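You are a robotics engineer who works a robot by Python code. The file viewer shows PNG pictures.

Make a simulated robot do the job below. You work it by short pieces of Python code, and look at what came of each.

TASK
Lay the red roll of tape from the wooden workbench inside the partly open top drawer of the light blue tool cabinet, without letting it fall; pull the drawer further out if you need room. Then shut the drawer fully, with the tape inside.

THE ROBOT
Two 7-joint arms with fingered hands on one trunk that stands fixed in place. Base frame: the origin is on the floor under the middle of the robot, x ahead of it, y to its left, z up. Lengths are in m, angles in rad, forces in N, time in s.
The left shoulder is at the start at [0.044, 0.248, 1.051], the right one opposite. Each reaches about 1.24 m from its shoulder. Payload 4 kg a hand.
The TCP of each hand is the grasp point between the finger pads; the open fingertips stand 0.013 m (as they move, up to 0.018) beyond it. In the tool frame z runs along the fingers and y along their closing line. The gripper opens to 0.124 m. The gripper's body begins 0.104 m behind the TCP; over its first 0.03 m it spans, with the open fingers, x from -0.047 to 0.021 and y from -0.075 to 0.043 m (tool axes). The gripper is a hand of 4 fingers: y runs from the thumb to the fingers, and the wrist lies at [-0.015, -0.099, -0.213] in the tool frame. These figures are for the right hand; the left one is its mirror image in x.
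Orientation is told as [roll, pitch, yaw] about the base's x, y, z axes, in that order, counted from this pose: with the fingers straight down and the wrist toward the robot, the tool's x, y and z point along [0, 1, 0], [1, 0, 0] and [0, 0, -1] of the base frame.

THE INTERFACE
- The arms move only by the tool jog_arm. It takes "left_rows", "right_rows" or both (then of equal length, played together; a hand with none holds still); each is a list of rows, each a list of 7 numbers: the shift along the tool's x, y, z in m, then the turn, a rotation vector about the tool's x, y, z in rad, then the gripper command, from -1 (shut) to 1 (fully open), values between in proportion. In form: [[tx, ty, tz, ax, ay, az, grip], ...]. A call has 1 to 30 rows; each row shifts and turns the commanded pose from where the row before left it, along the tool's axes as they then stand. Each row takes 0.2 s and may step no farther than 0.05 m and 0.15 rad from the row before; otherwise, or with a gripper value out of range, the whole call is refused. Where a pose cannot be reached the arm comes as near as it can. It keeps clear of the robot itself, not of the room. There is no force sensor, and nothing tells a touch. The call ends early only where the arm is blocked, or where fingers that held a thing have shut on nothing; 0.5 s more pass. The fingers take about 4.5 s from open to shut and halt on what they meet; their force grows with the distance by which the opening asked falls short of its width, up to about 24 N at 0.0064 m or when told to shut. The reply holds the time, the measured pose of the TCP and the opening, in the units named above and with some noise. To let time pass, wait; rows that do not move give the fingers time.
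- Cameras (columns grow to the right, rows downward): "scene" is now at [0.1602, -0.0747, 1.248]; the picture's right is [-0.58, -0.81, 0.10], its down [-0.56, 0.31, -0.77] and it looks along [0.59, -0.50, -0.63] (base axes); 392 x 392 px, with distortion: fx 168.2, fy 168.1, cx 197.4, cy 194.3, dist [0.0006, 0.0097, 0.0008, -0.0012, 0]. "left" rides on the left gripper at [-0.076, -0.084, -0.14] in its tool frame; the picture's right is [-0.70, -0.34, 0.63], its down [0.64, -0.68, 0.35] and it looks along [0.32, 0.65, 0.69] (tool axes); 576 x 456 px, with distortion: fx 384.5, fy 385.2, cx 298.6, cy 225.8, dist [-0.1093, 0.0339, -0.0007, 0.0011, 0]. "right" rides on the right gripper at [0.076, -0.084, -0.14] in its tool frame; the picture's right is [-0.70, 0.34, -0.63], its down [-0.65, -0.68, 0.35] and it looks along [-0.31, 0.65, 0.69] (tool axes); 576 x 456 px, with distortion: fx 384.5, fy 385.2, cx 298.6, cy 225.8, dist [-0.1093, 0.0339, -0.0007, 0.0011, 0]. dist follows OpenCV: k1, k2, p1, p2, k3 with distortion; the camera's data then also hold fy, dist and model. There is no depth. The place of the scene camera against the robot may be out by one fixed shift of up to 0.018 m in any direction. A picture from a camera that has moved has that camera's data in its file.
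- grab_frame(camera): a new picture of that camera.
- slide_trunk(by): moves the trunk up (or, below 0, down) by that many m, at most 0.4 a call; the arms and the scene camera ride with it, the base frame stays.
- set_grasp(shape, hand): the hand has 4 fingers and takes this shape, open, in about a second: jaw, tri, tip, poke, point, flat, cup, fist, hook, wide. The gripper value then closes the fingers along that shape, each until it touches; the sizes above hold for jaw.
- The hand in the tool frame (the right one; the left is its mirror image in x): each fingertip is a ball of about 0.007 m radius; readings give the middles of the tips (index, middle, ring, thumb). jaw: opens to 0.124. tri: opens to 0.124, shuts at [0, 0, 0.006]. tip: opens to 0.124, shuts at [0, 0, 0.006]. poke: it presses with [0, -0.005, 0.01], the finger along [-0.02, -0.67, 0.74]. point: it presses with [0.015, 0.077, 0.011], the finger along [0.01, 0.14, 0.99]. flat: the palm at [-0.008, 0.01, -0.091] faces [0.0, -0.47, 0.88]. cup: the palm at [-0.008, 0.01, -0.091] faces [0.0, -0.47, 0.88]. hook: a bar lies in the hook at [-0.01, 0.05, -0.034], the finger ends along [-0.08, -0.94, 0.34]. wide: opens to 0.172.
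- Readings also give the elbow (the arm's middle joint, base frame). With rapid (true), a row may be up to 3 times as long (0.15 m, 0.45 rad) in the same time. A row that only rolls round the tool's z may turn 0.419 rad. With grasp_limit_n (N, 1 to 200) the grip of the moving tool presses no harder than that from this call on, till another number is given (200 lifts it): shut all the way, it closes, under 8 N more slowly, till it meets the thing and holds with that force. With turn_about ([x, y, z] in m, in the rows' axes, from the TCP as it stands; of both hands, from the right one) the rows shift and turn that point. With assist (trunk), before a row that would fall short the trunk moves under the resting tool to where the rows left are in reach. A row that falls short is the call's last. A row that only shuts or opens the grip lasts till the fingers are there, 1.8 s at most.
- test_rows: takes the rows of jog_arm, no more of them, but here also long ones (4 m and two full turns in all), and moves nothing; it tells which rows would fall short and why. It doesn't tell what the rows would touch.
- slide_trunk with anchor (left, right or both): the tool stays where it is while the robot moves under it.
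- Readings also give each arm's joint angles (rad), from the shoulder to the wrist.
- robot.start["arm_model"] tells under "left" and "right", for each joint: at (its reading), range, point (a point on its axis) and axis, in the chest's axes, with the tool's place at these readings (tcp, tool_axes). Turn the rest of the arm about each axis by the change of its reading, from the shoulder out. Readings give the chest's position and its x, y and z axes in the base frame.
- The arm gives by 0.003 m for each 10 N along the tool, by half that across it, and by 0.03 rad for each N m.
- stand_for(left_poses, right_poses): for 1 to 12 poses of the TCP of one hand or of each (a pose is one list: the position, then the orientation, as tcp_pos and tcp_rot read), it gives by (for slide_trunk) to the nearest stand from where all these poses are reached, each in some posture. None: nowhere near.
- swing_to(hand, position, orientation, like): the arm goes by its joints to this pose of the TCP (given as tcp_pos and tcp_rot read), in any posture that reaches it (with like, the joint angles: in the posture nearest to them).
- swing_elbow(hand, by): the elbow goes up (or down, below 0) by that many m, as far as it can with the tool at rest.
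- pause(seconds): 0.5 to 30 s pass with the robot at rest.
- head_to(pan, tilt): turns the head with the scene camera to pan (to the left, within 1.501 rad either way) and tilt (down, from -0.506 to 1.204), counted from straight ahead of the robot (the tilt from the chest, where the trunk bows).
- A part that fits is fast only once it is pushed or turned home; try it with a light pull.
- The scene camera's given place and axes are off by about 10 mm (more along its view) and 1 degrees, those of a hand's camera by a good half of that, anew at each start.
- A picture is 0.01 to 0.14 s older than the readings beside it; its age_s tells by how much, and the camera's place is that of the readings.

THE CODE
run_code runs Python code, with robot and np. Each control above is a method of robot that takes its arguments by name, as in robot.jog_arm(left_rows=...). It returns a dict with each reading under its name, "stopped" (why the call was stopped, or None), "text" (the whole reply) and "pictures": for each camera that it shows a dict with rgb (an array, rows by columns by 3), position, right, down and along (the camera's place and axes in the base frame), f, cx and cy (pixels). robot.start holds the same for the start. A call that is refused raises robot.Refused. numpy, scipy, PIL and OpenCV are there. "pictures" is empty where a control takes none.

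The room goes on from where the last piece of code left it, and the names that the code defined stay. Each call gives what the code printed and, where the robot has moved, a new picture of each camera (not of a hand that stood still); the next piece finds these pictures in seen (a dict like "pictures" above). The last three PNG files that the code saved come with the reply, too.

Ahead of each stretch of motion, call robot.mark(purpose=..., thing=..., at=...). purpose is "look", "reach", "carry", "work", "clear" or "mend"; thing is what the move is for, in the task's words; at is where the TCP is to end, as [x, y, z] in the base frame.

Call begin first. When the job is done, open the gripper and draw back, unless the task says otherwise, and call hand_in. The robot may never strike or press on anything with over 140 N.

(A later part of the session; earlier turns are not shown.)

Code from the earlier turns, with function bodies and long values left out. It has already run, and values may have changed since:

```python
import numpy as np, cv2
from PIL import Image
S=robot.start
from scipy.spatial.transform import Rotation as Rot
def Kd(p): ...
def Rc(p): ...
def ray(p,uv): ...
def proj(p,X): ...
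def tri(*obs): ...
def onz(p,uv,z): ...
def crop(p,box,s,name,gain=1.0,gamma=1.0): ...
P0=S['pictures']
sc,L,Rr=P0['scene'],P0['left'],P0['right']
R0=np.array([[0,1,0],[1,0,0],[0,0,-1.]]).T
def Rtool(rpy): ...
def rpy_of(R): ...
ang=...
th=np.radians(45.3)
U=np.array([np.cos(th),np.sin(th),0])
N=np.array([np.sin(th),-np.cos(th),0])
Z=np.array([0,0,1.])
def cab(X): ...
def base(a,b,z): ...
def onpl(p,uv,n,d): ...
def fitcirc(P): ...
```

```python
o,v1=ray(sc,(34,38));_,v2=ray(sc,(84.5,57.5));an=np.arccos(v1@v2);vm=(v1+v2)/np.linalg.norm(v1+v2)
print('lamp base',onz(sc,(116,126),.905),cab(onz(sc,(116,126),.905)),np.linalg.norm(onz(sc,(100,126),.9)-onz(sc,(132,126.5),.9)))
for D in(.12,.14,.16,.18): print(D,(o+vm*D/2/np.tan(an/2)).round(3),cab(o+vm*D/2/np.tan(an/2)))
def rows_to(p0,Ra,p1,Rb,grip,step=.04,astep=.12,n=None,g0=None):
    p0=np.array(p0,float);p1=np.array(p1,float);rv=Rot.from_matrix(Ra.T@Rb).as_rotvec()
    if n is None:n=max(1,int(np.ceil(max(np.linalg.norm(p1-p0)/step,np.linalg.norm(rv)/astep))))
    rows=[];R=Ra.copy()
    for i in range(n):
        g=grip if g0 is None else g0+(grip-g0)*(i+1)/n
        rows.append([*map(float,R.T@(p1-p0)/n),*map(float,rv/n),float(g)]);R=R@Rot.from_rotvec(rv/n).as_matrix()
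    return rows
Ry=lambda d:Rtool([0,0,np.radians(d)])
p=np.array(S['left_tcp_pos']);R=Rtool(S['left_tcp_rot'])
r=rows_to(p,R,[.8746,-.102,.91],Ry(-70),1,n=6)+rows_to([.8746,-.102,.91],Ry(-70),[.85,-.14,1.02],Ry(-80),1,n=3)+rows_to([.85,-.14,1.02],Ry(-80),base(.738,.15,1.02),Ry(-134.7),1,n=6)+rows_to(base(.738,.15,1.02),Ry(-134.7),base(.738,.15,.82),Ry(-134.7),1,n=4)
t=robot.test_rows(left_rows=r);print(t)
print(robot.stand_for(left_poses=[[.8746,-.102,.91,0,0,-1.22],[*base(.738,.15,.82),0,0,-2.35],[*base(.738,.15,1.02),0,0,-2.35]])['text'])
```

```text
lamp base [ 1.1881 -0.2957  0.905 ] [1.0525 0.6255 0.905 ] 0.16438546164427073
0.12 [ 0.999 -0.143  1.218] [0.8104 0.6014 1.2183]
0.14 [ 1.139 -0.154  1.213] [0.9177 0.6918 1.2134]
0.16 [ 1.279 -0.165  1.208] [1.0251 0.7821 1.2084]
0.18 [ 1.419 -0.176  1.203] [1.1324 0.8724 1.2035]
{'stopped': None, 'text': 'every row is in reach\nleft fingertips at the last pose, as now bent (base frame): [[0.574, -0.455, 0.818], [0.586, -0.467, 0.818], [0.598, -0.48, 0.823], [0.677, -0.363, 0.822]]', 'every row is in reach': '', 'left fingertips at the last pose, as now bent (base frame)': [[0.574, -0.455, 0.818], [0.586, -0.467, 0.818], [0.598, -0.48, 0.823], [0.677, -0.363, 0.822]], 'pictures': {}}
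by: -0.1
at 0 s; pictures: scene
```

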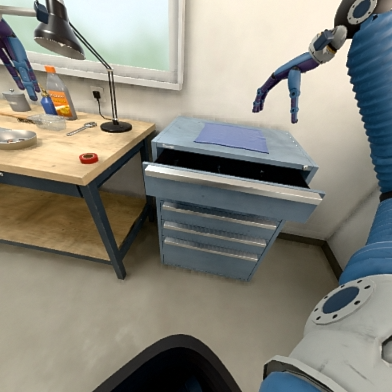

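```python
from scipy.optimize import least_squares
AM=S['arm_model']
def fk(h,q,st):
    m=AM[h];R=np.eye(3);t=np.zeros(3);pts=[]
    for i in range(7):
        p=np.array(m['point'][i]);a=np.array(m['axis'][i]);a/=np.linalg.norm(a)
        pts.append(R@p+t)
        Ri=Rot.from_rotvec(a*(q[i]-m['at'][i])).as_matrix()
        t=R@(p-Ri@p)+t;R=R@Ri
    C=np.array(st['chest axes']).T;c=np.array(st['chest position'])
    return C@(R@np.array(m['tcp'])+t)+c,C@R@np.array(m['tool_axes']).T,np.array(pts)@C.T+c
def ik(h,p,R,q0,st,ez=None,w=1e-3):
    lo,hi=np.array(AM[h]['range']).T
    def f(q):
        a,B,pts=fk(h,q,st)
        e=[*(a-p),*(.3*Rot.from_matrix(B.T@R).as_rotvec()),*(w*(q-q0))]
        if ez is not None:e.append(.1*(pts[3][2]-ez))
        return e
    s=least_squares(f,np.clip(q0,lo+1e-3,hi-1e-3),bounds=(lo,hi));return s.x,np.linalg.norm(s.fun[:6])
print(fk('left',S['left_joint angles'],S))
for h,way in(('left',[([.8746,-.102,1.0],-50),([.8746,-.102,.91],-70),([.85,-.14,1.02],-80),(base(.738,.3,1.02),-110),(base(.738,.15,1.02),-134.7),(base(.738,.15,.82),-134.7)]),
             ('right',[([.7,-.3,1.1],15),([.8746,-.102,.91],30),(base(.738,.15,1.02),45),(base(.738,.15,.82),45)])):
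  for ez in(None,1.1):
    q=np.array(S[h+'_joint angles'])
    for p,y in way:
        q,e=ik(h,np.array(p),Ry(y),q,S,ez);pts=fk(h,q,S)[2]
        print(h,ez,np.round(p,3),y,q.round(2),round(e,4),'elbow',pts[3].round(3),cab(pts[3]),'wrist',cab(pts[5]))
```

```text
(array([ 0.87001549, -0.01768048,  1.1387945 ]), array([[-4.29659943e-04,  1.00003189e+00,  3.91681456e-03],
       [ 1.00002994e+00,  5.16232012e-04, -2.57062522e-03],
       [-2.63389022e-03,  3.91729386e-03, -1.00006136e+00]]), array([[ 0.04394894,  0.16323537,  1.05077943],
       [ 0.04384687,  0.24853697,  1.05073494],
       [ 0.19785377,  0.27078408,  1.0389435 ],
       [ 0.56269605,  0.29752665,  1.03707463],
       [ 0.65221856,  0.20869456,  1.13214012],
       [ 0.7700952 , -0.00222626,  1.35163566],
       [ 0.80344193, -0.00233111,  1.30783289]]))
left None [ 0.875 -0.102  1.   ] -50 [ 1.47  0.09 -0.73  1.31  0.97 -1.58  0.02] 0.0 elbow [0.552 0.271 0.938] [0.2016 0.5814 0.9377] wrist [0.5961 0.5667 1.2133]
left None [ 0.875 -0.102  0.91 ] -70 [ 1.37  0.09 -0.73  1.26  1.12 -1.53 -0.37] 0.0 elbow [0.539 0.273 0.889] [0.1905 0.5733 0.8887] wrist [0.6102 0.5985 1.1233]
left None [ 0.85 -0.14  1.02] -80 [ 1.51  0.01 -0.69  1.18  1.23 -1.65 -0.45] 0.0 elbow [0.557 0.232 0.962] [0.2332 0.5566 0.9615] wrist [0.6304 0.5678 1.2333]
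left None [ 0.736 -0.306  1.02 ] -110 [ 1.53 -0.23 -0.74  1.09  1.38 -1.74 -0.72] 0.0 elbow [0.54  0.107 0.975] [0.3084 0.4558 0.9747] wrist [0.7101 0.3962 1.2333]
left None [ 0.63  -0.412  1.02 ] -134.7 [ 1.6  -0.39 -0.85  0.99  1.58 -1.78 -0.96] 0.0 elbow [0.513 0.025 1.009] [0.347  0.3787 1.0091] wrist [0.7529 0.249  1.2333]
left None [ 0.63  -0.412  0.82 ] -134.7 [ 1.35 -0.32 -1.01  1.07  1.47 -1.65 -1.06] 0.0 elbow [0.499 0.054 0.887] [0.3164 0.3898 0.8867] wrist [0.7529 0.249  1.0333]
left 1.1 [ 0.875 -0.102  1.   ] -50 [ 1.82  0.29 -1.37  1.31  1.49 -1.17  0.16] 0.0 elbow [0.55  0.364 1.099] [0.135  0.6454 1.0994] wrist [0.5961 0.5667 1.2133]
left 1.1 [ 0.875 -0.102  0.91 ] -70 [ 1.83  0.3  -1.58  1.26  1.84 -0.99 -0.32] 0.0 elbow [0.549 0.367 1.1  ] [0.1318 0.6474 1.0997] wrist [0.6102 0.5985 1.1233]
left 1.1 [ 0.85 -0.14  1.02] -80 [ 1.81  0.21 -1.31  1.18  1.8  -1.26 -0.43] 0.0 elbow [0.558 0.321 1.1  ] [0.1707 0.6204 1.1002] wrist [0.6304 0.5678 1.2333]
left 1.1 [ 0.736 -0.306  1.02 ] -110 [ 1.81 -0.05 -1.28  1.09  1.95 -1.38 -0.75] 0.0 elbow [0.559 0.187 1.1  ] [0.2661 0.5261 1.1   ] wrist [0.7101 0.3962 1.2333]
left 1.1 [ 0.63  -0.412  1.02 ] -134.7 [ 1.81 -0.27 -1.25  0.99  2.03 -1.53 -1.02] 0.0 elbow [0.533 0.075 1.1  ] [0.3262 0.4279 1.1   ] wrist [0.7529 0.249  1.2333]
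left 1.1 [ 0.63  -0.412  0.82 ] -134.7 [ 1.85 -0.24 -1.78  1.07  2.4  -1.15 -1.25] 0.0 elbow [0.539 0.092 1.1  ] [0.318  0.4447 1.0995] wrist [0.7529 0.249  1.0333]
right None [ 0.7 -0.3  1.1] 15 [-0.44  2.18  0.88  1.93  1.73 -1.01  0.63] 0.0 elbow [ 0.246 -0.657  1.303] [ 0.6366 -0.2941  1.3033] wrist [0.6716 0.186  1.3132]
right None [ 0.875 -0.102  0.91 ] 30 [-1.    2.57  1.1   1.57  1.62 -0.76  0.51] 0.0 elbow [ 0.467 -0.503  1.216] [ 0.6861 -0.0291  1.2165] wrist [0.6817 0.4432 1.1232]
right None [ 0.63  -0.412  1.02 ] 45 [-0.79  1.8   1.25  1.98  1.9  -1.13 -0.15] 0.0 elbow [ 0.175 -0.746  1.129] [ 0.6491 -0.4076  1.1288] wrist [0.7525 0.0509 1.2332]
right None [ 0.63  -0.412  0.82 ] 45 [-1.01  1.76  1.09  2.05  1.71 -0.82 -0.18] 0.0 elbow [ 0.169 -0.753  1.085] [ 0.6492 -0.4165  1.0849] wrist [0.7525 0.0509 1.0332]
right 1.1 [ 0.7 -0.3  1.1] 15 [-1.15  2.09  1.8   1.93  1.47 -1.42  0.64] 0.0001 elbow [ 0.322 -0.682  1.131] [ 0.708  -0.2583  1.1311] wrist [0.6716 0.1859 1.3131]
right 1.1 [ 0.875 -0.102  0.91 ] 30 [-1.15  2.52  1.34  1.57  1.48 -0.9   0.5 ] 0.0001 elbow [ 0.475 -0.522  1.154] [ 0.7051 -0.0368  1.1537] wrist [0.6818 0.4431 1.1231]
right 1.1 [ 0.63  -0.412  1.02 ] 45 [-1.06  1.79  1.56  1.98  1.86 -1.2  -0.13] 0.0 elbow [ 0.184 -0.747  1.1  ] [ 0.6565 -0.4017  1.1001] wrist [0.7525 0.0509 1.2332]
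right 1.1 [ 0.63  -0.412  0.82 ] 45 [-0.88  1.77  0.94  2.05  1.73 -0.79 -0.19] 0.0 elbow [ 0.17  -0.751  1.099] [ 0.649  -0.4146  1.0992] wrist [0.7525 0.0509 1.0332]
at 0 s; pictures: none, as the robot has not moved
```

```python
from scipy.interpolate import PchipInterpolator
def pose(st,h): return np.array(st[h+'_tcp_pos']),Rtool(st[h+'_tcp_rot'])
def g_of(w): return float(np.clip(2*w/0.124-1,-1,1))
def rows_from(poses,grips):
    rows=[]
    for (p0,Ra),(p1,Rb),g in zip(poses[:-1],poses[1:],grips):
        rows.append([*map(float,Ra.T@(p1-p0)),*map(float,Rot.from_matrix(Ra.T@Rb).as_rotvec()),float(g)])
    return rows
def bez(P,t):
    P=[np.array(p,float) for p in P]
    while len(P)>1:P=[a*(1-t)+b*t for a,b in zip(P[:-1],P[1:])]
    return P[0]
def ease(n,k=2):
    w=np.array([min(1,(i+1)/(k+1),(n-i)/(k+1)) for i in range(n)]);return np.r_[0,np.cumsum(w)/w.sum()]
def curve(P,Ra,Rb,n,rot=(0,1),k=2):
    ts=np.linspace(0,1,400);X=np.array([bez(P,t) for t in ts]);s=np.r_[0,np.cumsum(np.linalg.norm(np.diff(X,axis=0),axis=1))];s/=s[-1]
    rv=Rot.from_matrix(Ra.T@Rb).as_rotvec();out=[]
    for e in ease(n,k):
        f=np.clip((e-rot[0])/(rot[1]-rot[0]),0,1)
        out.append((bez(P,np.interp(e,s,ts)),Ra@Rot.from_rotvec(rv*f).as_matrix()))
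    return out
def show(r):
    print(r['text'])
def mx(rows):
    a=np.array(rows);return len(a),np.linalg.norm(a[:,:3],axis=1).max().round(3),np.linalg.norm(a[:,3:6],axis=1).max().round(3)
p,R=pose(S,'left');tgt=np.array([.8746,-.102,.965])
ps=curve([p,[.8746,-.102,1.06],tgt],R,Ry(-50),9)
rows=rows_from(ps,np.linspace(1,g_of(.10),10)[1:]);print(mx(rows))
robot.mark(purpose='reach',thing='red roll of tape',at=[.8746,-.102,.91])
r1=robot.jog_arm(left_rows=rows);show(r1)
```

```text
(9, np.float64(0.027), np.float64(0.125))
t: 2.9
left_tcp_pos: [0.8719, -0.1023, 0.9698]
left_tcp_rot: [-0.001, -0.006, -0.872]
left_width: 0.0997
left_shape: jaw
left_fingertips: [[-0.0082, 0.0569, 0.0051], [0.0085, 0.0571, 0.0053], [0.0256, 0.0579, -0.0006], [-0.0001, -0.0576, 0.0037]]
left_joint angles: [1.517, 0.201, -0.923, 1.363, 1.119, -1.438, 0.098]
left_elbow: [0.5497, 0.3235, 0.9579]
right_tcp_pos: [0.4702, -0.6067, 1.1406]
right_tcp_rot: [0.002, 0.003, 0.001]
right_width: 0.1237
right_shape: jaw
right_fingertips: [[0.0077, 0.0696, 0.0055], [-0.0088, 0.0681, 0.0054], [-0.0256, 0.0705, 0.0002], [-0.0001, -0.0688, 0.001]]
right_joint angles: [0.349, 1.419, 0.674, 2.061, 1.543, -1.815, 0.401]
right_elbow: [0.083, -0.7673, 0.9992]
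left joints allow a turn about the tool's z of: [1.745, -2.967]
trunk travel left (down, up): [-0.215, 0.263]
chest position: [0.0098, -0.0038, 1.0553]
chest axes: [[0.9855, 0.0007, -0.1699], [0.0, 1.0, 0.0041], [0.1699, -0.004, 0.9855]]
head pan, tilt: [-0.63, 0.546]
at 3 s; pictures: scene, left
```

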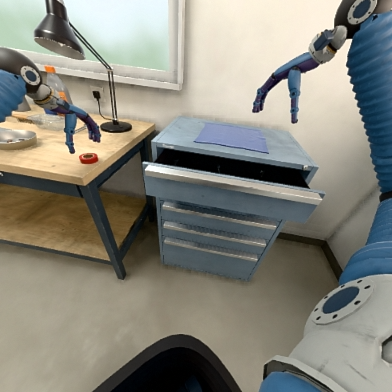

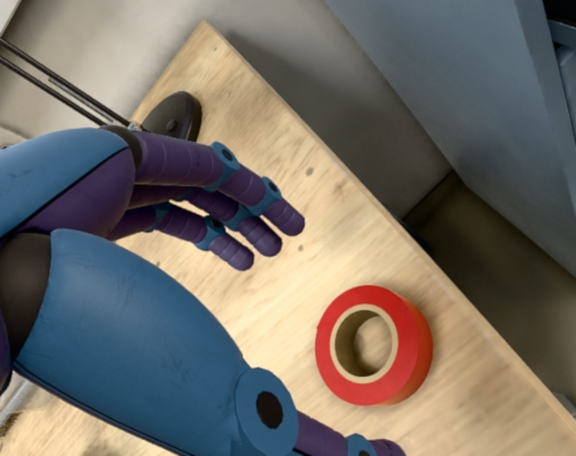

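```python
L1=seen['left'];sc1=seen['scene']
print({k:v for k,v in L1.items() if k!='rgb'})
crop(L1,(305,275,445,415),7,'a.png');crop(L1,(200,165,320,285),7,'b.png',gamma=.6);crop(sc1,(40,95,130,175),12,'c.png')
R=Rtool(r1['left_tcp_rot']);T=np.array(r1['left_fingertips'])@R.T+r1['left_tcp_pos']
print(proj(L1,T).round(1).tolist(),proj(sc1,T).round(1).tolist())
```

```text
{'position': array([ 0.7591, -0.0861,  1.1072]), 'right': array([-0.7475, -0.1914, -0.6361]), 'down': array([ 0.0571,  0.9355, -0.3486]), 'along': array([ 0.6618, -0.2969, -0.6883]), 'f': 384.5, 'cx': 298.6, 'cy': 225.8, 'fy': 385.2, 'dist': array([-0.1093,  0.0339, -0.0007,  0.0011,  0.    ]), 'model': 'radial', 'age_s': 0.074}
[[291.1, 220.1], [270.9, 239.2], [243.5, 253.9], [373.5, 438.2]] [[95.2, 137.5], [91.5, 136.8], [87.2, 134.4], [68.7, 148.3]]
at 3 s; pictures: a.png, b.png, c.png
```

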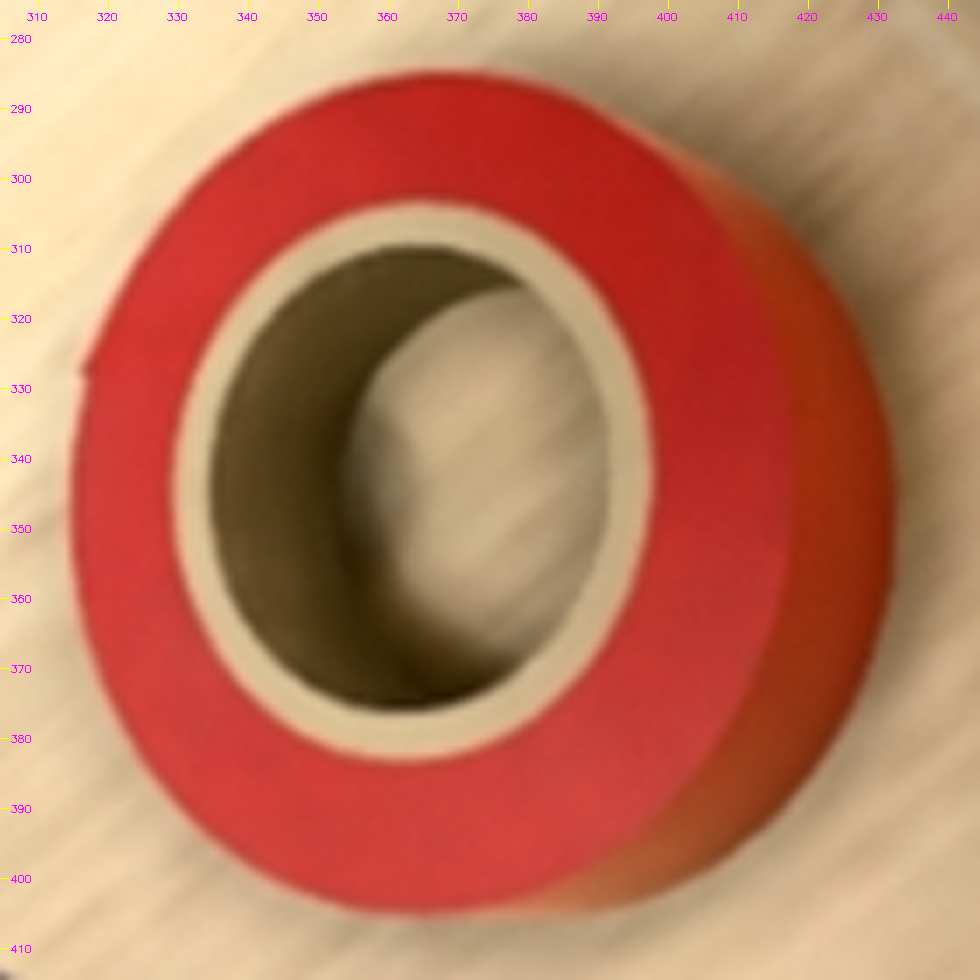

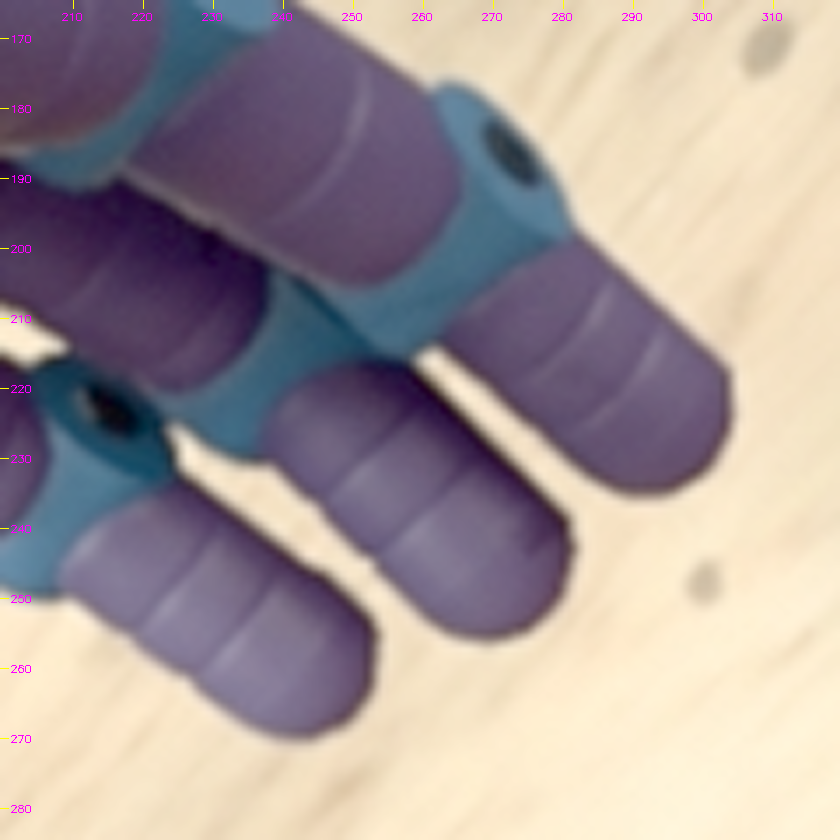

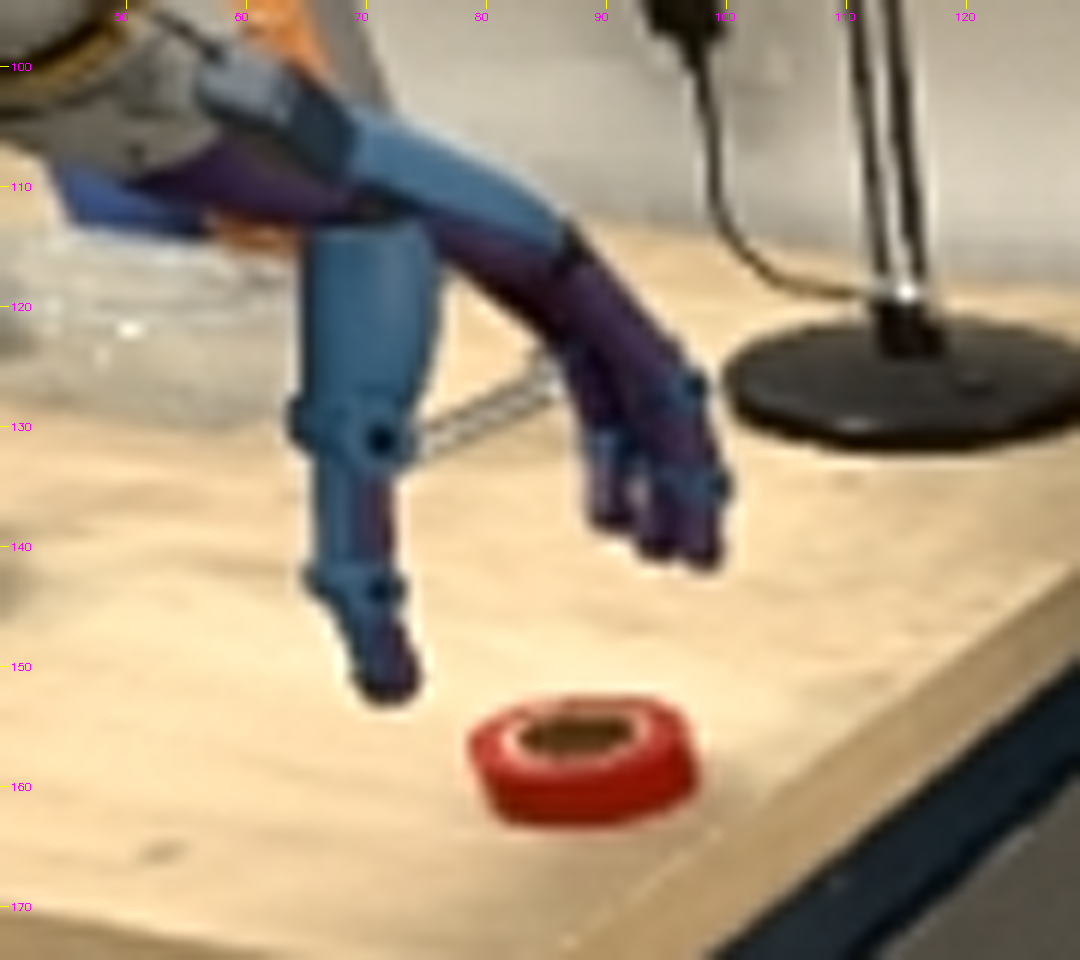

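```python
def tips(st,h):
    p,R=pose(st,h);return np.array(st[h+'_fingertips'])@R.T+p
PIC={'s0':('scene',sc),'s1':('scene',sc1),'L0':('left',L),'L1':('left',L1),'R0':('right',Rr)}
known=[]
for X,uv in zip(tips(r1,'left'),[(98.2,140),(94.3,139.2),(90.3,136.8),(71.8,151)]):known.append(('s1',X,uv,.7))
for i,uv in[(0,(254.3,109.5)),(2,(260,107.7)),(3,(294.2,120))]:known.append(('s0',tips(S,'right')[i],uv,.7))
for i,uv in[(2,(21,86.5)),(3,(33.5,97))]:known.append(('s0',tips(S,'left')[i],uv,1.2))
for X,uv in zip(tips(r1,'left'),[(291.5,222.3),(269,243.3),(241.3,257.7)]):known.append(('L1',X,uv,2))
for X,uv in zip(tips(S,'right'),[(308.5,202.5),(328.5,221),(353.5,235.5)]):known.append(('R0',X,uv,2))
free={'tape':[('s0',(87.7,155.7)),('L0',(546,306.7)),('L1',(362.3,342.7))],
'tab':[('L0',(522,273)),('L1',(316,328))],
'spotA':[('L0',(546.5,205.3)),('L1',(300.2,247.7))],
'spot':[('s0',(53.3,165.3)),('L0',(434,379))],
'wrench':[('s0',(68.5,133.8)),('L0',(352,132.5))],
'cloth':[('s0',(193.3,141)),('R0',(204.5,88.5))],
'BL':[('s0',(178.5,115.7)),('R0',(370,62.5))],
'BR':[('s0',(288.5,130.8)),('R0',(495,423))],
'benchBR':[('s0',(155,123.5)),('R0',(325,24)),('L1',(203.5,20.5))],
'cspot':[('s0',(198.5,121.7)),('R0',(367,116.5))]}
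CAMS=['scene','left','right'];CAL={c:np.zeros(6) for c in CAMS}
def cor(c,p,cal=None):
    x=(cal or CAL)[c];R=Rc(p);R2=R@Rot.from_rotvec(x[3:]).as_matrix();q=dict(p)
    q['position']=np.array(p['position'])+R@x[:3];q['right'],q['down'],q['along']=R2.T;return q
same_z=[('spotA','spot',0),('spotA','benchBR',0),('wrench','spot',.005),('BL','BR',0),('cspot','BL',0),('cloth','BL',.002)]
def bundle():
    global CAL
    names=list(free);X0=[tri(*[(PIC[k][1],uv) for k,uv in free[n]])[0] for n in names]
    def f(x):
        cal={c:x[6*i:6*i+6] for i,c in enumerate(CAMS)};P={k:cor(c,p,cal) for k,(c,p) in PIC.items()};e=[]
        for c in CAMS:
            s=1 if c=='scene' else .55;e+=list(cal[c][:3]/(.008*s))+list(cal[c][3:]/(.012*s))
        for k,X,uv,s in known:e+=list((proj(P[k],X)[0]-uv)/s)
        Xs=dict(zip(names,x[18:].reshape(-1,3)))
        for n in names:
            for k,uv in free[n]:e+=list((proj(P[k],Xs[n])[0]-uv)/(.6 if k[0]=='s' else 1.2))
        for a,b,d in same_z:e.append((Xs[a][2]-Xs[b][2]-d)/.002)
        return np.array(e)
    s=least_squares(f,np.r_[np.zeros(18),np.ravel(X0)],loss='soft_l1',x_scale=.01)
    CAL={c:s.x[6*i:6*i+6] for i,c in enumerate(CAMS)};sd=np.sqrt(np.diag(np.linalg.inv(s.jac.T@s.jac)))
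    for c in CAMS:print(c,CAL[c].round(4))
    for n,X,d in zip(names,s.x[18:].reshape(-1,3),sd[18:].reshape(-1,3)):print(n,X.round(4),cab(X),d.round(4))
    print('rms',np.sqrt(np.mean(s.fun**2)),np.abs(s.fun).max());return dict(zip(names,s.x[18:].reshape(-1,3)))
Xs=bundle()
zt=Xs['tape'][2];q=cor('left',L1)
print(fitcirc(np.array([onz(q,uv,zt) for uv in[(314.7,347),(368,284.5),(418,342),(364,405),(330,391),(400,298)]])))
print(fitcirc(np.array([onz(q,uv,zt) for uv in[(334.5,345),(364,309.3),(391.8,341),(362,376.3)]])))
print(fitcirc(np.array([onz(cor('left',L),uv,zt) for uv in[(521.5,305),(545,285),(570.5,308),(547,328.5)]])))
for h in(.016,.019,.022,.025):print(h,[np.linalg.norm(onz(q,uv,zt-h)[:2]-Xs['tape'][:2]).round(4) for uv in[(432.7,348),(420,385),(425,320)]])
```

```text
scene [ 0.0009  0.0089 -0.008   0.0192 -0.0054  0.0034]
left [-0.0009 -0.0015  0.0115 -0.0007  0.004   0.002 ]
right [ 0.0009  0.0041 -0.0017  0.0037  0.0043  0.0017]
tape [ 0.8781 -0.0992  0.9187] [0.6939 0.5472 0.9187] [0.0018 0.0009 0.0028]
tab [ 0.9108 -0.1031  0.9182] [0.72   0.5674 0.9182] [0.0025 0.0009 0.0037]
spotA [ 0.9521 -0.1591  0.9002] [0.7886 0.5566 0.9002] [0.0023 0.0013 0.0026]
spot [0.8843 0.0151 0.9003] [0.6179 0.6327 0.9003] [0.0018 0.0014 0.0025]
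wrench [ 1.1941 -0.0651  0.9051] [0.8946 0.7937 0.9051] [0.0047 0.0021 0.003 ]
cloth [ 0.7319 -0.4934  0.9721] [0.8673 0.1641 0.9721] [0.0043 0.0025 0.0033]
BL [ 1.1335 -0.657   0.9697] [1.2678 0.3303 0.9697] [0.0101 0.0053 0.0034]
BR [ 0.6539 -1.136   0.9698] [ 1.2638 -0.3475  0.9698] [0.006  0.0125 0.0039]
benchBR [ 1.2541 -0.5466  0.8995] [1.2758 0.4936 0.8995] [0.0072 0.0049 0.0028]
cspot [ 0.9773 -0.6998  0.9697] [1.1869 0.19   0.9697] [0.0081 0.005  0.0037]
rms 0.492985168856091 2.6212182266664046
(array([ 0.8785, -0.0991]), np.float64(0.0314))
(array([ 0.8785, -0.0993]), np.float64(0.0175))
(array([ 0.8787, -0.0994]), np.float64(0.0173))
0.016 [np.float64(0.0322), np.float64(0.0318), np.float64(0.0314)]
0.019 [np.float64(0.0311), np.float64(0.0307), np.float64(0.0305)]
0.022 [np.float64(0.0299), np.float64(0.0297), np.float64(0.0297)]
0.025 [np.float64(0.0287), np.float64(0.0288), np.float64(0.0289)]
at 3 s; pictures: none, as the robot has not moved
```

```python
p,R=pose(r1,'left');tgt=np.array([.8783,-.0992,.9160])
ps=curve([p,[.8783,-.0992,.95],tgt],R,Ry(-50),5)
rows=rows_from(ps,np.linspace(g_of(.10),g_of(.09),6)[1:]);print(mx(rows))
robot.mark(purpose='reach',thing='red roll of tape',at=tgt.tolist())
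r2=robot.jog_arm(left_rows=rows);show(r2)
```

```text
(5, np.float64(0.018), np.float64(0.002))
t: 4.4
left_tcp_pos: [0.8803, -0.0975, 0.9142]
left_tcp_rot: [-0.002, 0.004, -0.872]
left_width: 0.0903
left_shape: jaw
left_fingertips: [[-0.0081, 0.0521, 0.005], [0.0098, 0.0519, 0.0045], [0.0251, 0.0528, 0.0005], [0.0006, -0.0518, 0.0068]]
left_joint angles: [1.47, 0.216, -0.955, 1.358, 1.103, -1.388, 0.08]
left_elbow: [0.5459, 0.3317, 0.9321]
right_tcp_pos: [0.4702, -0.6068, 1.1407]
right_tcp_rot: [0.002, 0.003, 0.001]
right_width: 0.1237
right_shape: jaw
right_fingertips: [[0.0077, 0.0696, 0.0055], [-0.0088, 0.0681, 0.0054], [-0.0256, 0.0705, 0.0002], [-0.0001, -0.0688, 0.001]]
right_joint angles: [0.351, 1.419, 0.674, 2.059, 1.545, -1.815, 0.401]
right_elbow: [0.083, -0.7673, 0.9992]
left joints allow a turn about the tool's z of: [1.745, -2.967]
trunk travel left (down, up): [-0.215, 0.263]
chest position: [0.01, -0.0037, 1.0549]
chest axes: [[0.9854, 0.0007, -0.1704], [0.0, 1.0, 0.004], [0.1704, -0.004, 0.9854]]
head pan, tilt: [-0.63, 0.546]
at 4 s; pictures: scene, left
```

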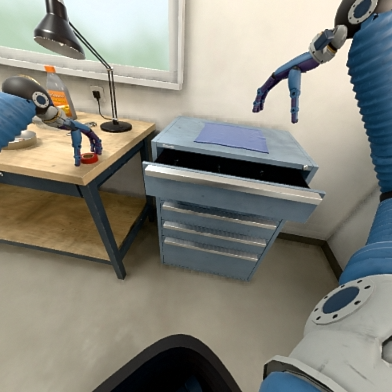

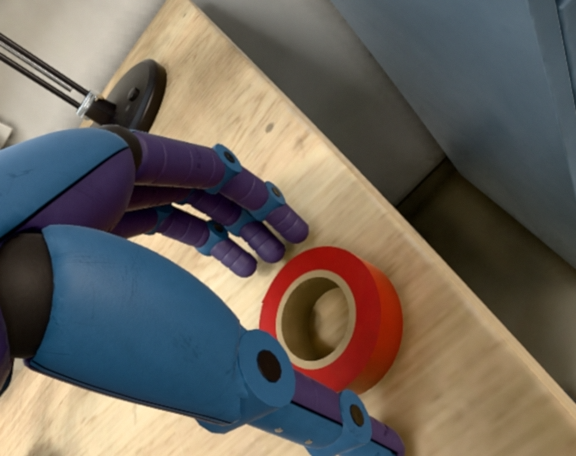

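```python
L2=seen['left'];sc2=seen['scene']
def overlay(c,p,pts,box,s,name,gamma=1):
    crop(p,box,s,name,gamma=gamma);im=np.array(Image.open(name))
    for u,v in proj(cor(c,p),pts):cv2.circle(im,(int((u-box[0]+.5)*s),int((v-box[1]+.5)*s)),2,(0,255,0),-1)
    Image.fromarray(im).save(name)
def circ(c,r,n=36): return [np.array(c)+r*np.array([np.cos(t),np.sin(t),0]) for t in np.linspace(0,2*np.pi,n)]
pts=circ(Xs['tape'],.0314)+circ(Xs['tape'],.0175)+circ(Xs['tape']-[0,0,.0187],.0314)+list(tips(r2,'left'))
overlay('left',L2,pts,(200,190,430,456),4,'a.png');overlay('scene',sc2,list(tips(r2,'left')),(50,115,120,180),14,'b.png')
p,R=pose(r2,'left');print(R.T@(Xs['tape']-p))
```

```text
[-0.0027443  -0.00016002 -0.0044737 ]
at 4 s; pictures: a.png, b.png
```

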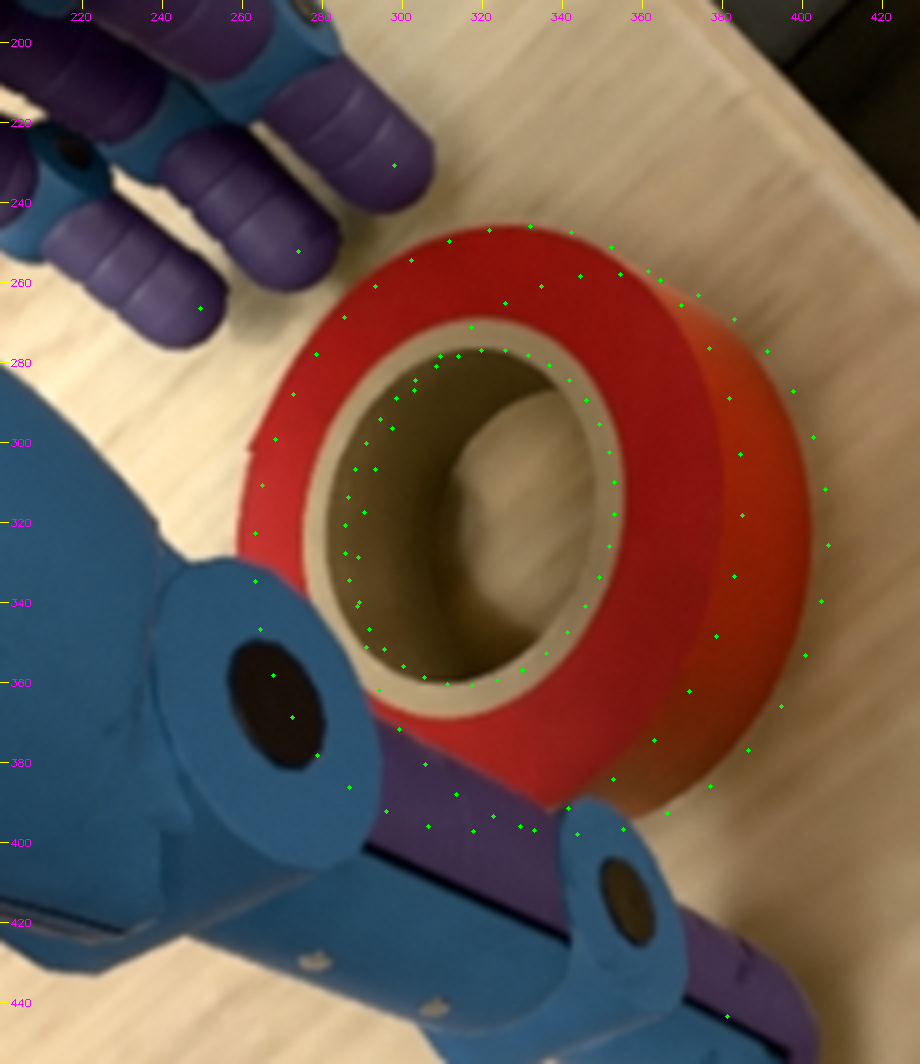

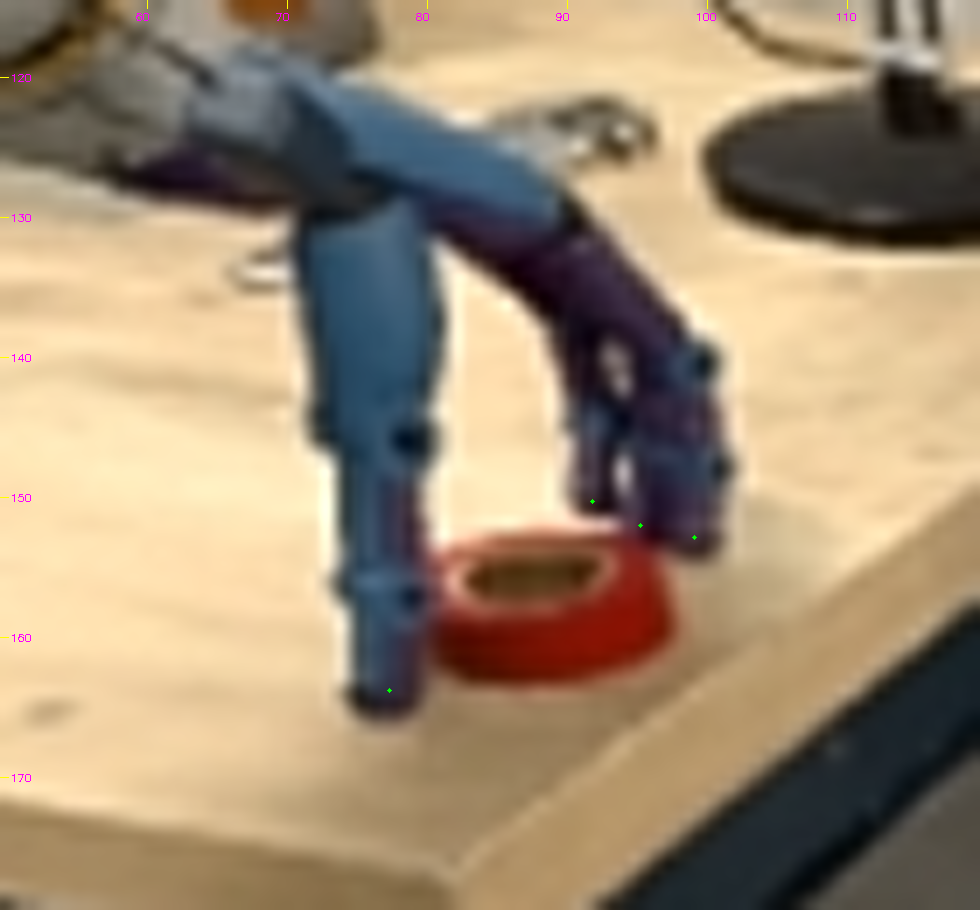

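```python
robot.mark(purpose='reach',thing='red roll of tape',at=r2['left_tcp_pos'])
r3=robot.jog_arm(left_rows=[[0,0,0,0,0,0,-1]],grasp_limit_n=12);show(r3)
```

```text
t: 6.3
left_tcp_pos: [0.8804, -0.0979, 0.9147]
left_tcp_rot: [-0.002, 0.004, -0.872]
left_width: 0.0612
left_shape: jaw
left_fingertips: [[-0.0081, 0.0361, 0.0054], [0.0089, 0.0353, 0.0049], [0.0246, 0.0293, -0.0001], [0.0011, -0.0406, 0.0052]]
left_joint angles: [1.47, 0.215, -0.955, 1.356, 1.103, -1.388, 0.079]
left_elbow: [0.5478, 0.3288, 0.9341]
right_tcp_pos: [0.4701, -0.6067, 1.1406]
right_tcp_rot: [0.002, 0.003, 0.001]
right_width: 0.1237
right_shape: jaw
right_fingertips: [[0.0077, 0.0696, 0.0055], [-0.0088, 0.0681, 0.0054], [-0.0256, 0.0705, 0.0002], [-0.0001, -0.0688, 0.001]]
right_joint angles: [0.351, 1.419, 0.674, 2.059, 1.545, -1.815, 0.401]
right_elbow: [0.083, -0.7673, 0.9992]
left joints allow a turn about the tool's z of: [1.745, -2.967]
trunk travel left (down, up): [-0.215, 0.263]
chest position: [0.0098, -0.0037, 1.055]
chest axes: [[0.9854, 0.0007, -0.1702], [0.0, 1.0, 0.004], [0.1702, -0.0039, 0.9854]]
head pan, tilt: [-0.63, 0.546]
at 6 s; pictures: scene, left
```

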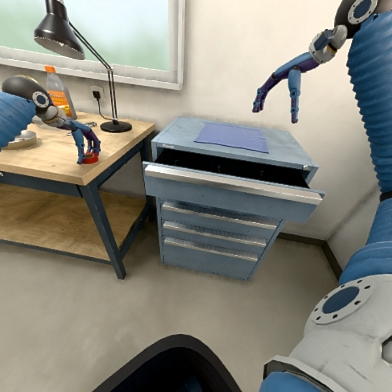

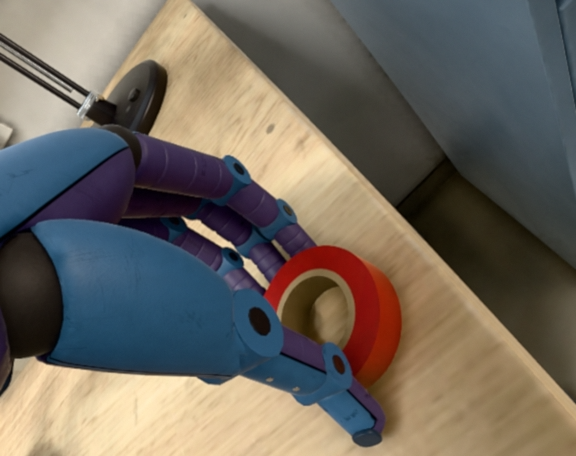

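```python
L3=seen['left']
s_=cor('scene',sc);R_=cor('right',Rr);z=.9697
FL=onz(s_,(151,140.5),z);FR=onz(s_,(318.5,166.5),z);print('front edge',cab(FL),cab(FR),ang(FL-FR),cab(onz(R_,(142,0),z)),cab(onz(R_,(223,410),z)))
print('R left outer',cab(onz(R_,(228,0),z)),'seam',cab(onz(R_,(200,0),z)))
for zz in(.935,.945,.955):
    print(zz,'front top',cab(onz(s_,(142.3,161.3),zz)),cab(onz(s_,(324,191.5),zz)),cab(onz(R_,(1,100),zz)),cab(onz(R_,(26.5,450),zz)))
for b in(0.28,0.29,0.3):
    print(b,'wall top',cab(onpl(R_,(62,0),U,b)),cab(onpl(R_,(137,23),U,b)),'junction',cab(onpl(R_,(3,52),U,b)),cab(onpl(R_,(140,78.5),U,b)))
    print('   scene wall top',cab(onpl(s_,(154.5,161.5),U,b)),cab(onpl(s_,(164.5,148),U,b)))
for a in(0.655,0.665):
    print('front panel',[cab(onpl(s_,uv,N,a)) for uv in[(142.3,163),(146,194.5),(325,194),(305,222.5)]])
for zz in(.81,):
    print(zz,'ring',cab(onz(R_,(114,96),zz)),'handle',cab(onz(R_,(75,263),zz+.015)),cab(onz(R_,(165,250),zz+.015)),'socket',cab(onz(R_,(88,358),zz)))
print(cab(r3['left_tcp_pos']),cab(r3['right_tcp_pos']))
```

```text
front edge [0.8118 0.3342 0.9697] [ 0.807  -0.3428  0.9697] 44.9 [0.8097 0.2743 0.9697] [ 0.812  -0.164   0.9697]
R left outer [0.9397 0.3339 0.9697] seam [0.8913 0.3113 0.9697]
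0.935 front top [0.6904 0.3238 0.935 ] [ 0.685  -0.3311  0.935 ] [0.6763 0.1353 0.935 ] [ 0.6746 -0.1484  0.935 ]
0.945 front top [0.6732 0.3152 0.945 ] [ 0.668  -0.3186  0.945 ] [0.6755 0.1282 0.945 ] [ 0.6737 -0.1473  0.945 ]
0.955 front top [0.656  0.3066 0.955 ] [ 0.6509 -0.3062  0.955 ] [0.6747 0.1212 0.955 ] [ 0.673  -0.1461  0.955 ]
0.28 wall top [0.7348 0.28   0.9311] [0.8187 0.28   0.9302] junction [0.6887 0.28   0.829 ] [0.8578 0.28   0.8322]
   scene wall top [0.7   0.28  0.937] [0.8213 0.28   0.9414]
0.29 wall top [0.7371 0.29   0.9222] [0.8231 0.29   0.9212] junction [0.6898 0.29   0.8174] [0.8632 0.29   0.8207]
   scene wall top [0.7244 0.29   0.9231] [0.8512 0.29   0.9277]
0.3 wall top [0.7393 0.3    0.9132] [0.8275 0.3    0.9122] junction [0.6908 0.3    0.8058] [0.8686 0.3    0.8092]
   scene wall top [0.7488 0.3    0.9093] [0.881  0.3    0.9141]
front panel [array([0.655 , 0.3069, 0.9488]), array([0.655 , 0.3079, 0.8064]), array([ 0.655 , -0.3169,  0.9439]), array([ 0.655 , -0.3184,  0.8061])]
front panel [array([0.665 , 0.3119, 0.9429]), array([0.665 , 0.3129, 0.7976]), array([ 0.665 , -0.3244,  0.9379]), array([ 0.665 , -0.3259,  0.7973])]
0.81 ring [0.8245 0.2578 0.81  ] handle [0.7473 0.0125 0.825 ] [0.8556 0.0201 0.825 ] socket [ 0.7506 -0.091   0.81  ]
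[0.6947 0.5497 0.9147] [ 0.7609 -0.1006  1.1406]
at 6 s; pictures: none, as the robot has not moved
```

```python
print('cam nominal in scene',proj(cor('scene',sc2),L2['position']),L2['position'],'corrected',proj(cor('scene',sc2),cor('left',L2)['position']))
print('lowest cam pt',onpl(cor('scene',sc2),(76,129.5),np.array([1.,0,0]),L2['position'][0]))
YD=-134.9
def Rplace(t):
    ax=np.array([-.084,.076,0]);ax/=np.linalg.norm(ax)
    return Ry(YD)@Rot.from_rotvec(ax*np.radians(t)).as_matrix()
Rp=Rplace(5);print('camera rel',cab(Rp@[-.076,-.084,-.14]),'wrist rel',cab(Rp@[.015,-.099,-.213]))
q=np.array(r3['left_joint angles']);pl=base(.70,.51,1.02)
qa,e=ik('left',pl,Ry(-62),q,r3);print(qa.round(2),fk('left',qa,r3)[2][3])
pb=base(.73,.13,1.02)
for ez in(1.12,1.16,1.2):
    qb,e=ik('left',pb,Rp,qa,r3,ez);print(ez,qb.round(2),e)
    print('  path',[cab(fk('left',qa+(qb-qa)*t,r3)[0]).round(3).tolist() for t in(.25,.5,.75)])
    qc=qb
    for zz in np.linspace(1.02,.83,6):qc,e=ik('left',base(.73,.13,zz),Rp,qc,r3)
    pts=fk('left',qc,r3)[2];print('  down',qc.round(2),cab(pts[3]),cab(pts[4]),cab(pts[5]))
```

```text
cam nominal in scene [[ 73.63806863 128.81277497]] [ 0.7691 -0.0826  1.0554] corrected [[ 75.94054594 130.16211876]]
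lowest cam pt [ 0.7691     -0.08769096  1.0529131 ]
camera rel [-0.0836  0.093   0.1296] wrist rel [0.0031 0.1126 0.2067]
[ 1.58  0.13 -0.9   1.27  1.25 -1.48 -0.09] [0.56062386 0.28916149 0.9931896 ]
1.12 [ 1.86 -0.22 -1.35  1.08  2.17 -1.38 -1.05] 8.662321893216202e-06
  path [[0.721, 0.406, 1.023], [0.731, 0.308, 1.024], [0.733, 0.215, 1.023]]
  down [ 1.66 -0.19 -1.49  1.16  2.06 -1.22 -1.13] [0.3074 0.4666 1.0141] [0.4568 0.4158 1.0187] [0.733  0.2426 1.037 ]
1.16 [ 1.95 -0.21 -1.49  1.08  2.33 -1.3  -1.11] 1.0938226124198348e-05
  path [[0.721, 0.398, 1.026], [0.73, 0.297, 1.027], [0.731, 0.207, 1.025]]
  down [ 1.76 -0.19 -1.63  1.16  2.23 -1.14 -1.19] [0.308  0.468  1.0576] [0.4573 0.4168 1.0519] [0.733  0.2426 1.037 ]
1.2 [ 2.04 -0.21 -1.63  1.08  2.51 -1.24 -1.19] 1.3869798553581129e-05
  path [[0.721, 0.388, 1.028], [0.727, 0.283, 1.029], [0.727, 0.197, 1.025]]
  down [ 1.85 -0.2  -1.76  1.16  2.42 -1.06 -1.26] [0.3089 0.4615 1.1008] [0.458  0.4119 1.0849] [0.733  0.2426 1.037 ]
at 6 s; pictures: none, as the robot has not moved
```

```python
Rp=Rplace(-3);print('camera rel',cab(Rp@[-.076,-.084,-.14]),'wrist rel',cab(Rp@[.015,-.099,-.213]))
p,R=pose(r3,'left');pl=base(.70,.51,1.02);pb=base(.732,.13,1.02)
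ps=curve([p,p+[0,0,.08],pl],R,Ry(-60),6,rot=(.25,1));rows=rows_from(ps,[-1]*6);print(mx(rows))
robot.mark(purpose='carry',thing='red roll of tape',at=base(.732,.13,.83).tolist())
r4=robot.jog_arm(left_rows=rows);print(r4['stopped'],r4['left_tcp_pos'],r4['left_width'],r4['left_elbow'])
if r4['stopped'] is None and r4['left_width']>.055:
    qb,e=ik('left',pb,Rp,np.array(r4['left_joint angles']),r4,1.18);print(qb,e)
    r5=robot.swing_to(hand='left',position=pb.tolist(),orientation=rpy_of(Rp).tolist(),like=qb.tolist());show(r5)
```

```text
camera rel [-0.0707  0.0787  0.1457] wrist rel [0.0229 0.0906 0.216 ]
(6, np.float64(0.029), np.float64(0.058))
None [0.8561, -0.1289, 1.0194] 0.061 [0.5586, 0.2955, 0.9961]
[ 1.9986569  -0.2769921  -1.54341197  0.97900901  2.35717385 -1.41283285
 -1.08699913] 1.249738428732652e-05
t: 10.2
left_tcp_pos: [0.6123, -0.4234, 1.0212]
left_tcp_rot: [-0.035, 0.036, -2.359]
left_width: 0.0629
left_shape: jaw
left_fingertips: [[-0.008, 0.0353, 0.0047], [0.0092, 0.0347, 0.0048], [0.0246, 0.0293, -0.0001], [-0.0005, -0.0408, 0.006]]
left_joint angles: [1.953, -0.26, -1.454, 1.012, 2.26, -1.443, -1.042]
left_elbow: [0.5252, 0.0804, 1.1637]
right_tcp_pos: [0.4714, -0.6055, 1.1406]
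right_tcp_rot: [0.002, 0.003, 0.001]
right_width: 0.1237
right_shape: jaw
right_fingertips: [[0.0077, 0.0696, 0.0055], [-0.0088, 0.0681, 0.0054], [-0.0256, 0.0705, 0.0002], [-0.0001, -0.0688, 0.001]]
right_joint angles: [0.351, 1.426, 0.667, 2.063, 1.545, -1.81, 0.407]
right_elbow: [0.08, -0.766, 1.0037]
trunk travel left (down, up): [-0.215, 0.263]
chest position: [0.0098, -0.0066, 1.0558]
chest axes: [[0.9856, 0.0009, -0.1689], [0.0002, 1.0, 0.0063], [0.1689, -0.0062, 0.9856]]
head pan, tilt: [-0.63, 0.546]
at 10 s; pictures: scene, left
```

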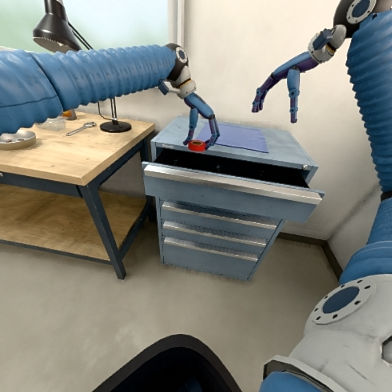

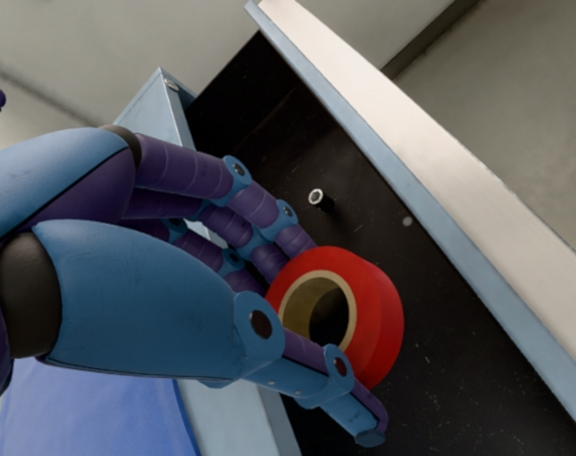

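```python
L5=seen['left'];sc5=seen['scene'];R5=robot.grab_frame(camera='right')['pictures']['right']
crop(L5,(130,0,450,250),4,'a.png',gamma=.55);crop(R5,(0,0,576,456),2,'b.png',gamma=.7);crop(sc5,(130,30,290,200),7,'c.png')
```

```text
at 10 s; pictures: a.png, b.png, c.png
```

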